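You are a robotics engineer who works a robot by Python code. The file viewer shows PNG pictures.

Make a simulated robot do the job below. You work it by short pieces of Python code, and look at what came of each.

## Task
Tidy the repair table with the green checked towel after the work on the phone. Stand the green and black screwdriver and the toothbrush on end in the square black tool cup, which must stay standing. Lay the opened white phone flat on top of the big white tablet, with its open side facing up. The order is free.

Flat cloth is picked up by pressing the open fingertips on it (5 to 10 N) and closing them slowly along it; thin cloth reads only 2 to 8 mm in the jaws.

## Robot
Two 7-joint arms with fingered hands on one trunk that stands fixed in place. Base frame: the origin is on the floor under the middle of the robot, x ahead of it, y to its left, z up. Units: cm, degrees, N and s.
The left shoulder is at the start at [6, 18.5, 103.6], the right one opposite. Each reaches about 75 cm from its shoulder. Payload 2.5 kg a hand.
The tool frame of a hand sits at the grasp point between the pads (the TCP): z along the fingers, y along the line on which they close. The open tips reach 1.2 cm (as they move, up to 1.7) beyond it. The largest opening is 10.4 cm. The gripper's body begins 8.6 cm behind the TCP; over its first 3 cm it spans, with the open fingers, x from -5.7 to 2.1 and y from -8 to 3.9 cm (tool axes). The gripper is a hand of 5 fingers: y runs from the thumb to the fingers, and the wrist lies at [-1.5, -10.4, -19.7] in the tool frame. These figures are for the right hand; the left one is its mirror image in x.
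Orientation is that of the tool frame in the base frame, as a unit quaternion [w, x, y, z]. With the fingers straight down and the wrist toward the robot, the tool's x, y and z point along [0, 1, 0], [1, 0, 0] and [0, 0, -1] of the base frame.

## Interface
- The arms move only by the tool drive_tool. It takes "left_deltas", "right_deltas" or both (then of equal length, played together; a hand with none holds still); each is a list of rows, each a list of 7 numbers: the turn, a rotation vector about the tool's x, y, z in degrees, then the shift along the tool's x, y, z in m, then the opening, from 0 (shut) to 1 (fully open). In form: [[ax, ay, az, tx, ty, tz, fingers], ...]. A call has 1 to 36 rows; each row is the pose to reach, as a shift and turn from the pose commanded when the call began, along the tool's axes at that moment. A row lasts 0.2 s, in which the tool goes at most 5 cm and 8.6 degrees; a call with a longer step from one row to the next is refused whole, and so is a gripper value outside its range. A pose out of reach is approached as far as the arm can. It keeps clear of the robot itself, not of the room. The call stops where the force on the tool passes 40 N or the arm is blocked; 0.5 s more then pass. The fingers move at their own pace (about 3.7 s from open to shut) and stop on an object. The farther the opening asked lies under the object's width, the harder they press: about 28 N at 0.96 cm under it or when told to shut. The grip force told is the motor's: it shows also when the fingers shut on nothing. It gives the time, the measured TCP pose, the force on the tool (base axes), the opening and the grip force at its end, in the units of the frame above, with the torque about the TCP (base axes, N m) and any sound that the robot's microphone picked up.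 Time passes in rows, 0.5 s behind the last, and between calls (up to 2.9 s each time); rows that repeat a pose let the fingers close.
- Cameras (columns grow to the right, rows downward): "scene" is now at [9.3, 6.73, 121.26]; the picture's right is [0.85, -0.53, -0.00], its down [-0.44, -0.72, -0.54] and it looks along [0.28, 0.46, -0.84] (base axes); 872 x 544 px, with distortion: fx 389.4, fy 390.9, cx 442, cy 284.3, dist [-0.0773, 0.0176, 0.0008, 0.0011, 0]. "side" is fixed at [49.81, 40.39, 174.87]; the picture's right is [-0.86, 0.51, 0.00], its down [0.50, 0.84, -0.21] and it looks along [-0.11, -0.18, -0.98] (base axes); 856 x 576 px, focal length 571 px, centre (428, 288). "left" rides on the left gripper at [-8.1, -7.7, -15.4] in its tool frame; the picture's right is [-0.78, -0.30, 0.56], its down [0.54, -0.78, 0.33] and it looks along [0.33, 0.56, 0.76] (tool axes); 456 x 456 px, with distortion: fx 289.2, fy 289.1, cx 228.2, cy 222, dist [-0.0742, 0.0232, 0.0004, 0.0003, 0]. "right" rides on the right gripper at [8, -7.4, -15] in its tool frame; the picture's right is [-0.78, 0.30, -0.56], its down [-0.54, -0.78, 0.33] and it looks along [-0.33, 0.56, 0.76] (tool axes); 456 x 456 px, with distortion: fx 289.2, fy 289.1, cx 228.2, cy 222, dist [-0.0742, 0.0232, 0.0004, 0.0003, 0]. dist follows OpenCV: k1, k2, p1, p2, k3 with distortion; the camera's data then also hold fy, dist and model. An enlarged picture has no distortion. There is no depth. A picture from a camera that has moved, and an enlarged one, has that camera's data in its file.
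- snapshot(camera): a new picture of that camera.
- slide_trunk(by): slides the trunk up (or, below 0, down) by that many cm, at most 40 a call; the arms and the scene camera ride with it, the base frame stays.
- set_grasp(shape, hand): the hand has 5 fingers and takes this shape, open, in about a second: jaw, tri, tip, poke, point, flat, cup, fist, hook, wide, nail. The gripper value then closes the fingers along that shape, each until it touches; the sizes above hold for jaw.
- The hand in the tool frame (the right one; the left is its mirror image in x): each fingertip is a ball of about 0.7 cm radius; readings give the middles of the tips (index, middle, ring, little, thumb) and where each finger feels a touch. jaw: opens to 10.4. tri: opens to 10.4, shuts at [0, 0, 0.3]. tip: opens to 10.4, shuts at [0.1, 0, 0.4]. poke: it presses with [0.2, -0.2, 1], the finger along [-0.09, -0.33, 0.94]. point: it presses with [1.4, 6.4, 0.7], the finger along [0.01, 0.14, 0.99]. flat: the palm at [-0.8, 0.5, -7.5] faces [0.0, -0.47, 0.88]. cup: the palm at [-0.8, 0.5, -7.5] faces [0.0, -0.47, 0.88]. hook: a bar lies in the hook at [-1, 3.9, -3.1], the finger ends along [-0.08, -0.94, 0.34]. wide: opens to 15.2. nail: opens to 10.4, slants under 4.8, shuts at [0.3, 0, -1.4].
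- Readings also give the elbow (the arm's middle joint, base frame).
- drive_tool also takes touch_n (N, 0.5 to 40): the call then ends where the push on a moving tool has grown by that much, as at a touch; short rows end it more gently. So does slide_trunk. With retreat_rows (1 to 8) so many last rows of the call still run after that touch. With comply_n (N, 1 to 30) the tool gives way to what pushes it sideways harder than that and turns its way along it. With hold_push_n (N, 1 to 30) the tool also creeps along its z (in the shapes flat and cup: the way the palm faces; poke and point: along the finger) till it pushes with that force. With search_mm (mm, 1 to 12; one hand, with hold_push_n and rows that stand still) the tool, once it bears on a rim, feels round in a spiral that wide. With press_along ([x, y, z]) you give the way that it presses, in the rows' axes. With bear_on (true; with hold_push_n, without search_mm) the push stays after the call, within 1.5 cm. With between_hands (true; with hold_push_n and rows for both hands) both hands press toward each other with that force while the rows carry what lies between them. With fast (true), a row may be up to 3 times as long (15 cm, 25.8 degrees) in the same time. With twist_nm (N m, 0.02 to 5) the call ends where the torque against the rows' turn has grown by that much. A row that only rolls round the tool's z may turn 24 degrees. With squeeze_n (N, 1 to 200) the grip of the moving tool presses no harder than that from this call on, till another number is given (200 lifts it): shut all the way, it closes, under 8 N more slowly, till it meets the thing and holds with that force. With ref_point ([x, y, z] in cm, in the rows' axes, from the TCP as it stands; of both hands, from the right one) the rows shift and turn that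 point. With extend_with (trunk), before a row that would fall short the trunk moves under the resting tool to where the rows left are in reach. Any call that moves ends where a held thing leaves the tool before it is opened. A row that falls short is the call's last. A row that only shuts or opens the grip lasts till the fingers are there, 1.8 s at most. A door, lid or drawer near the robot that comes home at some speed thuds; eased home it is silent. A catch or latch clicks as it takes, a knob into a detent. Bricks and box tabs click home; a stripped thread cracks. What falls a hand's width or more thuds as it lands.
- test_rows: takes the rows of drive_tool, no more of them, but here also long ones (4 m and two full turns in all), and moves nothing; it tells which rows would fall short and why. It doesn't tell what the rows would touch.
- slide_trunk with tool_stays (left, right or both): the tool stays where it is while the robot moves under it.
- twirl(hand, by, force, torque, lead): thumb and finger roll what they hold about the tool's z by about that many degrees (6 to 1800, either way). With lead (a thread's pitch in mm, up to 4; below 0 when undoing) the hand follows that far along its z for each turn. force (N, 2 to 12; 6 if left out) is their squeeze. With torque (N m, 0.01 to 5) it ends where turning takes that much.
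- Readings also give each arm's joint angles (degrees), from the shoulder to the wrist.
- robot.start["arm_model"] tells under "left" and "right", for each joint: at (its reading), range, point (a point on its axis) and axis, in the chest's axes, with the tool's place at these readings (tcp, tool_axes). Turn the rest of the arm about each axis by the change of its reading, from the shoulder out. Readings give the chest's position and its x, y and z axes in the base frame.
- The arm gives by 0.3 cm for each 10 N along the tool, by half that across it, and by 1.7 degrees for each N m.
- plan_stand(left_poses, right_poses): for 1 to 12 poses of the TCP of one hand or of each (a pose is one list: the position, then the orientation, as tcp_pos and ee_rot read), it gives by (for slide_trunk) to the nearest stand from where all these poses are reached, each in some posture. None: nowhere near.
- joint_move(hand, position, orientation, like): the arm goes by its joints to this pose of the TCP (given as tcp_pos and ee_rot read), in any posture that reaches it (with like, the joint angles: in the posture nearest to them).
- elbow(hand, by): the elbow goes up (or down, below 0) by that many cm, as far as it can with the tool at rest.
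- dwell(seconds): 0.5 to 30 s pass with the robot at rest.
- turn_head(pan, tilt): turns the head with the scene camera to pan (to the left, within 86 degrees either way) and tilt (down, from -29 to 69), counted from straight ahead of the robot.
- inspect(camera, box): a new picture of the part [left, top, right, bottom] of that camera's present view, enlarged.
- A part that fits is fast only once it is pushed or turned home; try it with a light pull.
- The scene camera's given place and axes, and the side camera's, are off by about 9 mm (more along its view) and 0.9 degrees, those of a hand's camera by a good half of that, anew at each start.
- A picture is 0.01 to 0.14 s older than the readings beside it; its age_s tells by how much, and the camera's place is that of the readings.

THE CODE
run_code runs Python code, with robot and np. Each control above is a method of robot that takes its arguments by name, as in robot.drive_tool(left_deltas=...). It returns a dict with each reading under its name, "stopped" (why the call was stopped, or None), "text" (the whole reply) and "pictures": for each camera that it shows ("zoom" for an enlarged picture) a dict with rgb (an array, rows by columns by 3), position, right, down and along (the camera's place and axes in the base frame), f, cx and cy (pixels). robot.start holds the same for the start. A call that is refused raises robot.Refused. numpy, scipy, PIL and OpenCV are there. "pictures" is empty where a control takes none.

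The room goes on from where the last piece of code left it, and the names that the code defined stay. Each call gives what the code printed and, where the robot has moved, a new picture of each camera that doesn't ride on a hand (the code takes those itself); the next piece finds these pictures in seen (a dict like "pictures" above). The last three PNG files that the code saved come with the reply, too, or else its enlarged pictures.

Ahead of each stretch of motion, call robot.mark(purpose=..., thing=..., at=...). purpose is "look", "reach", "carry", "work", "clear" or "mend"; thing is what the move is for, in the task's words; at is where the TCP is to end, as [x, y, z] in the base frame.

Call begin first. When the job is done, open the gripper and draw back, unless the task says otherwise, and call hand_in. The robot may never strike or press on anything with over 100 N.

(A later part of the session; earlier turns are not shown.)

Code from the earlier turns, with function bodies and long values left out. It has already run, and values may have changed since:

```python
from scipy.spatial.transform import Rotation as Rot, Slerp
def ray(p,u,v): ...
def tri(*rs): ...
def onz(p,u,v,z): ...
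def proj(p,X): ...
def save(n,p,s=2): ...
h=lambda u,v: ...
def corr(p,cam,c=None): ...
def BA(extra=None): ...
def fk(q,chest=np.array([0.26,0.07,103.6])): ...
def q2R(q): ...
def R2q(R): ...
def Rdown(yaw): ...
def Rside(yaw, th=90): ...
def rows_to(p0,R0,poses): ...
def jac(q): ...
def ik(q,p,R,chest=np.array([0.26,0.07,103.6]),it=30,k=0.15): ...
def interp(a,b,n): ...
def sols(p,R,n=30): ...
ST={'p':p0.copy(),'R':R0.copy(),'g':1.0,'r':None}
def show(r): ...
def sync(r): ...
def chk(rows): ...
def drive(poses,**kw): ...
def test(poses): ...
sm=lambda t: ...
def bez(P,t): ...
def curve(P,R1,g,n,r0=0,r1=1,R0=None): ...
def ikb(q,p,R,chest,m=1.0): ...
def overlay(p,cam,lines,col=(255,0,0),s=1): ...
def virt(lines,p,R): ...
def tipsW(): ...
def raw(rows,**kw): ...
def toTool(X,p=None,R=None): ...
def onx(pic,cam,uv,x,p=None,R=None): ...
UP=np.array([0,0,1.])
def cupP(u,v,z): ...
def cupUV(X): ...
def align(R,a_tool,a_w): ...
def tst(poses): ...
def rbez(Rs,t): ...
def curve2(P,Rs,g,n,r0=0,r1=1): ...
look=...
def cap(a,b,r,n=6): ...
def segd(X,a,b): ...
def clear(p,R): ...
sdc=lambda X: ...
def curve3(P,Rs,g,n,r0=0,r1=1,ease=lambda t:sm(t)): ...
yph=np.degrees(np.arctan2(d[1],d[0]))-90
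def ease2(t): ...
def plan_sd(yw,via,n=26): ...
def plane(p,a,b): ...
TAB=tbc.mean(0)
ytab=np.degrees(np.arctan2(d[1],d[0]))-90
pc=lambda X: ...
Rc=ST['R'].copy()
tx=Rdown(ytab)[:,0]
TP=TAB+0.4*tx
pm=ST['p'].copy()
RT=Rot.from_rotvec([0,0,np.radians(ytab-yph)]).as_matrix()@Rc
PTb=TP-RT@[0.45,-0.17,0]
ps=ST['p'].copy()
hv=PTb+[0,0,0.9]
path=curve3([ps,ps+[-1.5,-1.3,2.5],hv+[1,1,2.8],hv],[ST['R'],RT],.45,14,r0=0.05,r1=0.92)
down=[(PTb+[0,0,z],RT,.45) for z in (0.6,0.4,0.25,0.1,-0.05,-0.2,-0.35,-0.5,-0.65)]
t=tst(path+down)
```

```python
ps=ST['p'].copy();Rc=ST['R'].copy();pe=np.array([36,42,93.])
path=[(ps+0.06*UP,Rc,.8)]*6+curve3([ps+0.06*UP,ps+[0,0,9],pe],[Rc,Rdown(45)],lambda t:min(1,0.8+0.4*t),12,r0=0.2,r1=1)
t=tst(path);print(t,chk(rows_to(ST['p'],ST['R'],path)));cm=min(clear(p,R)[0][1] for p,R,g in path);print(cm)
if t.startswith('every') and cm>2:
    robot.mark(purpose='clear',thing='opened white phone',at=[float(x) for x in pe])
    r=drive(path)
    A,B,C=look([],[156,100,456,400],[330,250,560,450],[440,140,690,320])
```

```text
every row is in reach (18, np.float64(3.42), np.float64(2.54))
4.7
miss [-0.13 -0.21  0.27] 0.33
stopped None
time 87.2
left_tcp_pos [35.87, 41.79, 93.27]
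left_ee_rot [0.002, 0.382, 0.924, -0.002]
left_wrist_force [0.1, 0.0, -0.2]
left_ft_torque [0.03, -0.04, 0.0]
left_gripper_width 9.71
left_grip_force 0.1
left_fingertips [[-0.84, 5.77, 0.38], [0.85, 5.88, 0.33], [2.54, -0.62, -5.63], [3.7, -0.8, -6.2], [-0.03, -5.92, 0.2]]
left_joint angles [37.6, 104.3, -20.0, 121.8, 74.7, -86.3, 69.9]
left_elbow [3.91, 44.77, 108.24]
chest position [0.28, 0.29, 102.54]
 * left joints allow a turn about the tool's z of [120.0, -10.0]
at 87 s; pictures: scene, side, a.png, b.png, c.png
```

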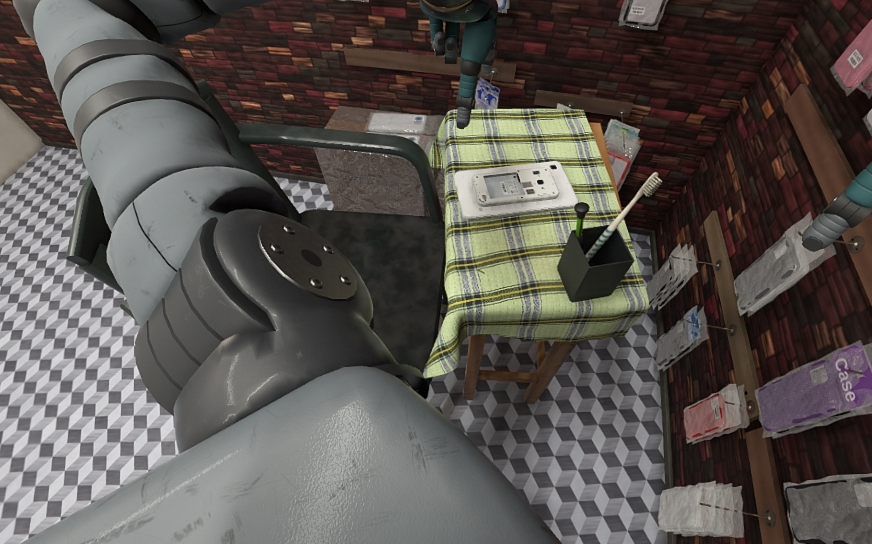

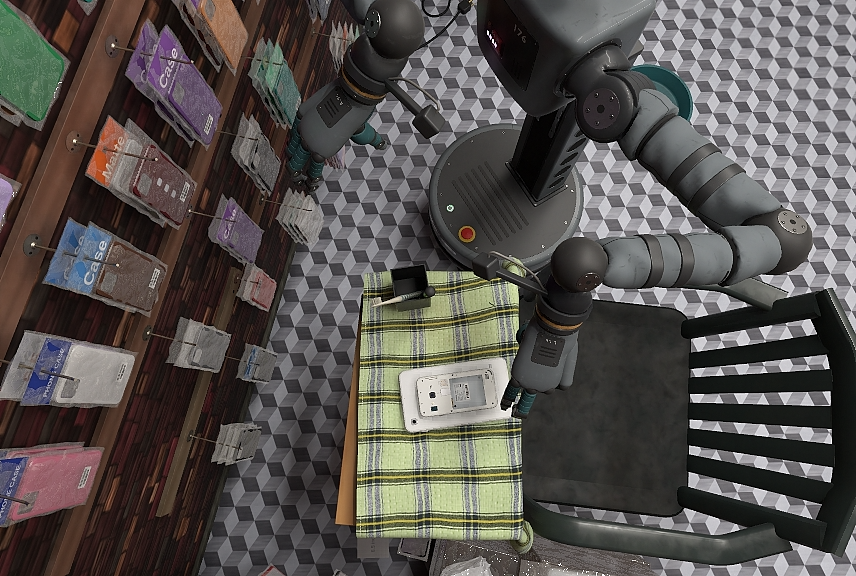

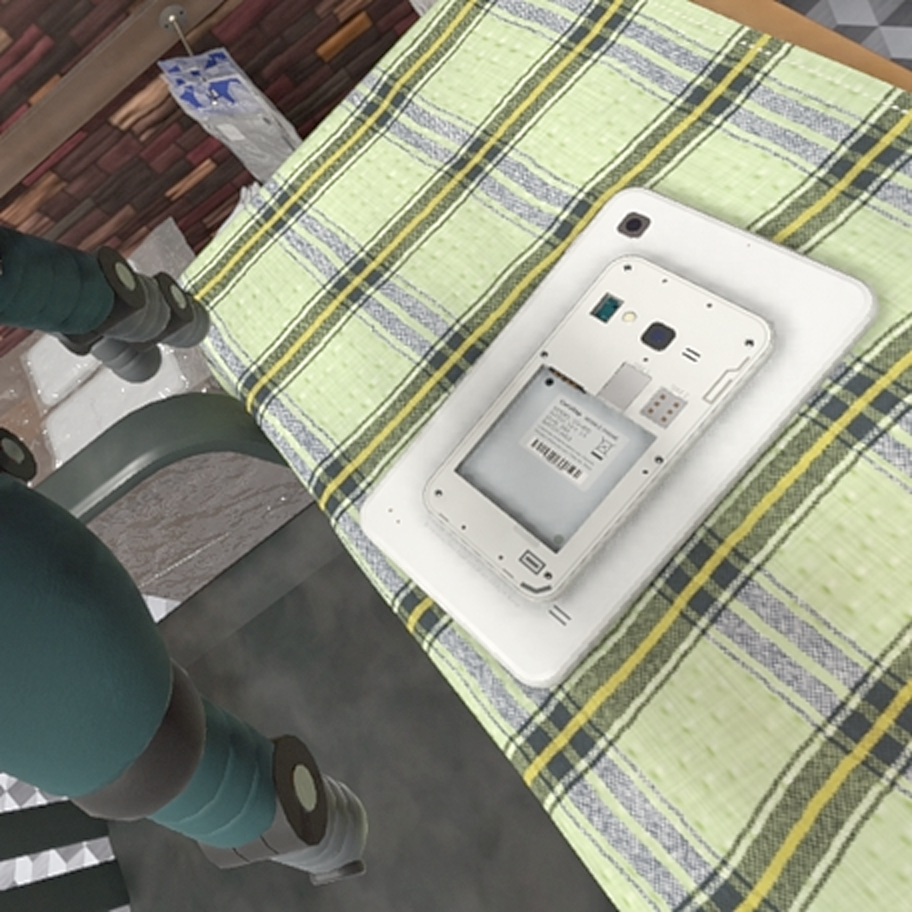

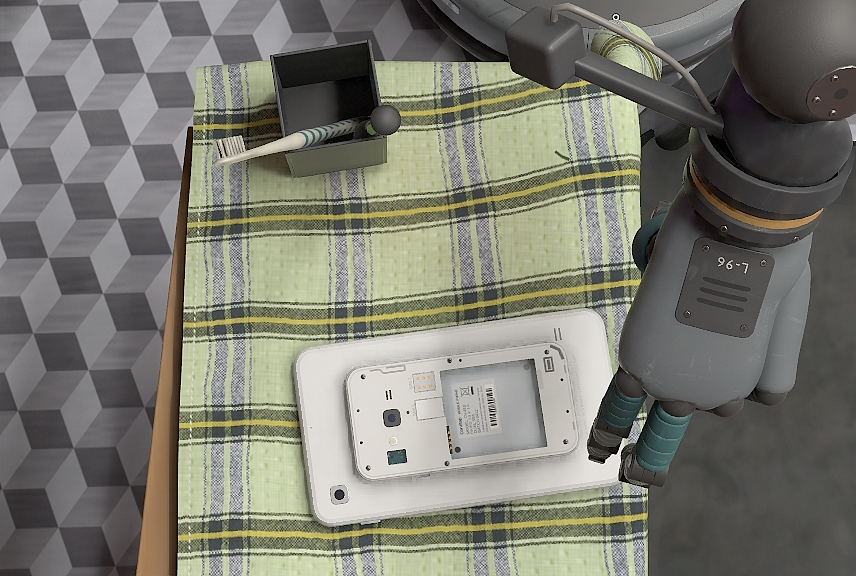

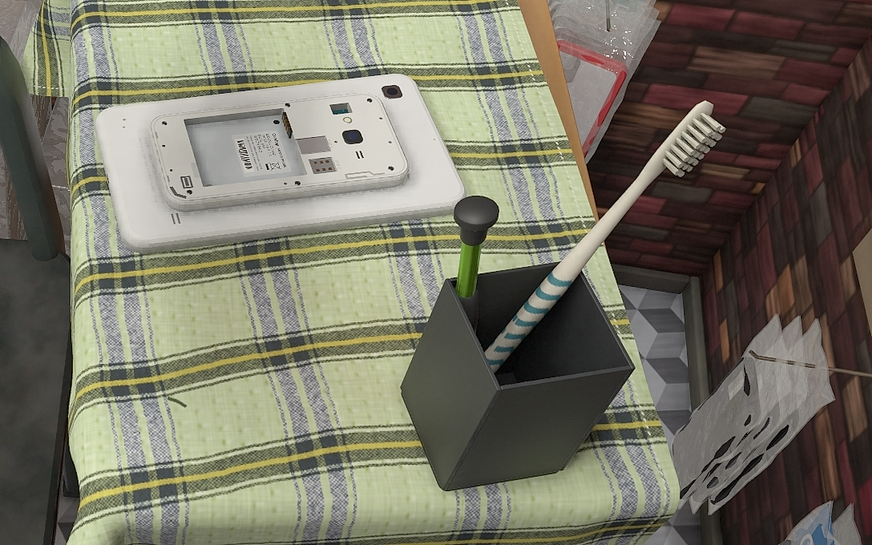

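Request:
hand_in()

```text
Handed in.
```

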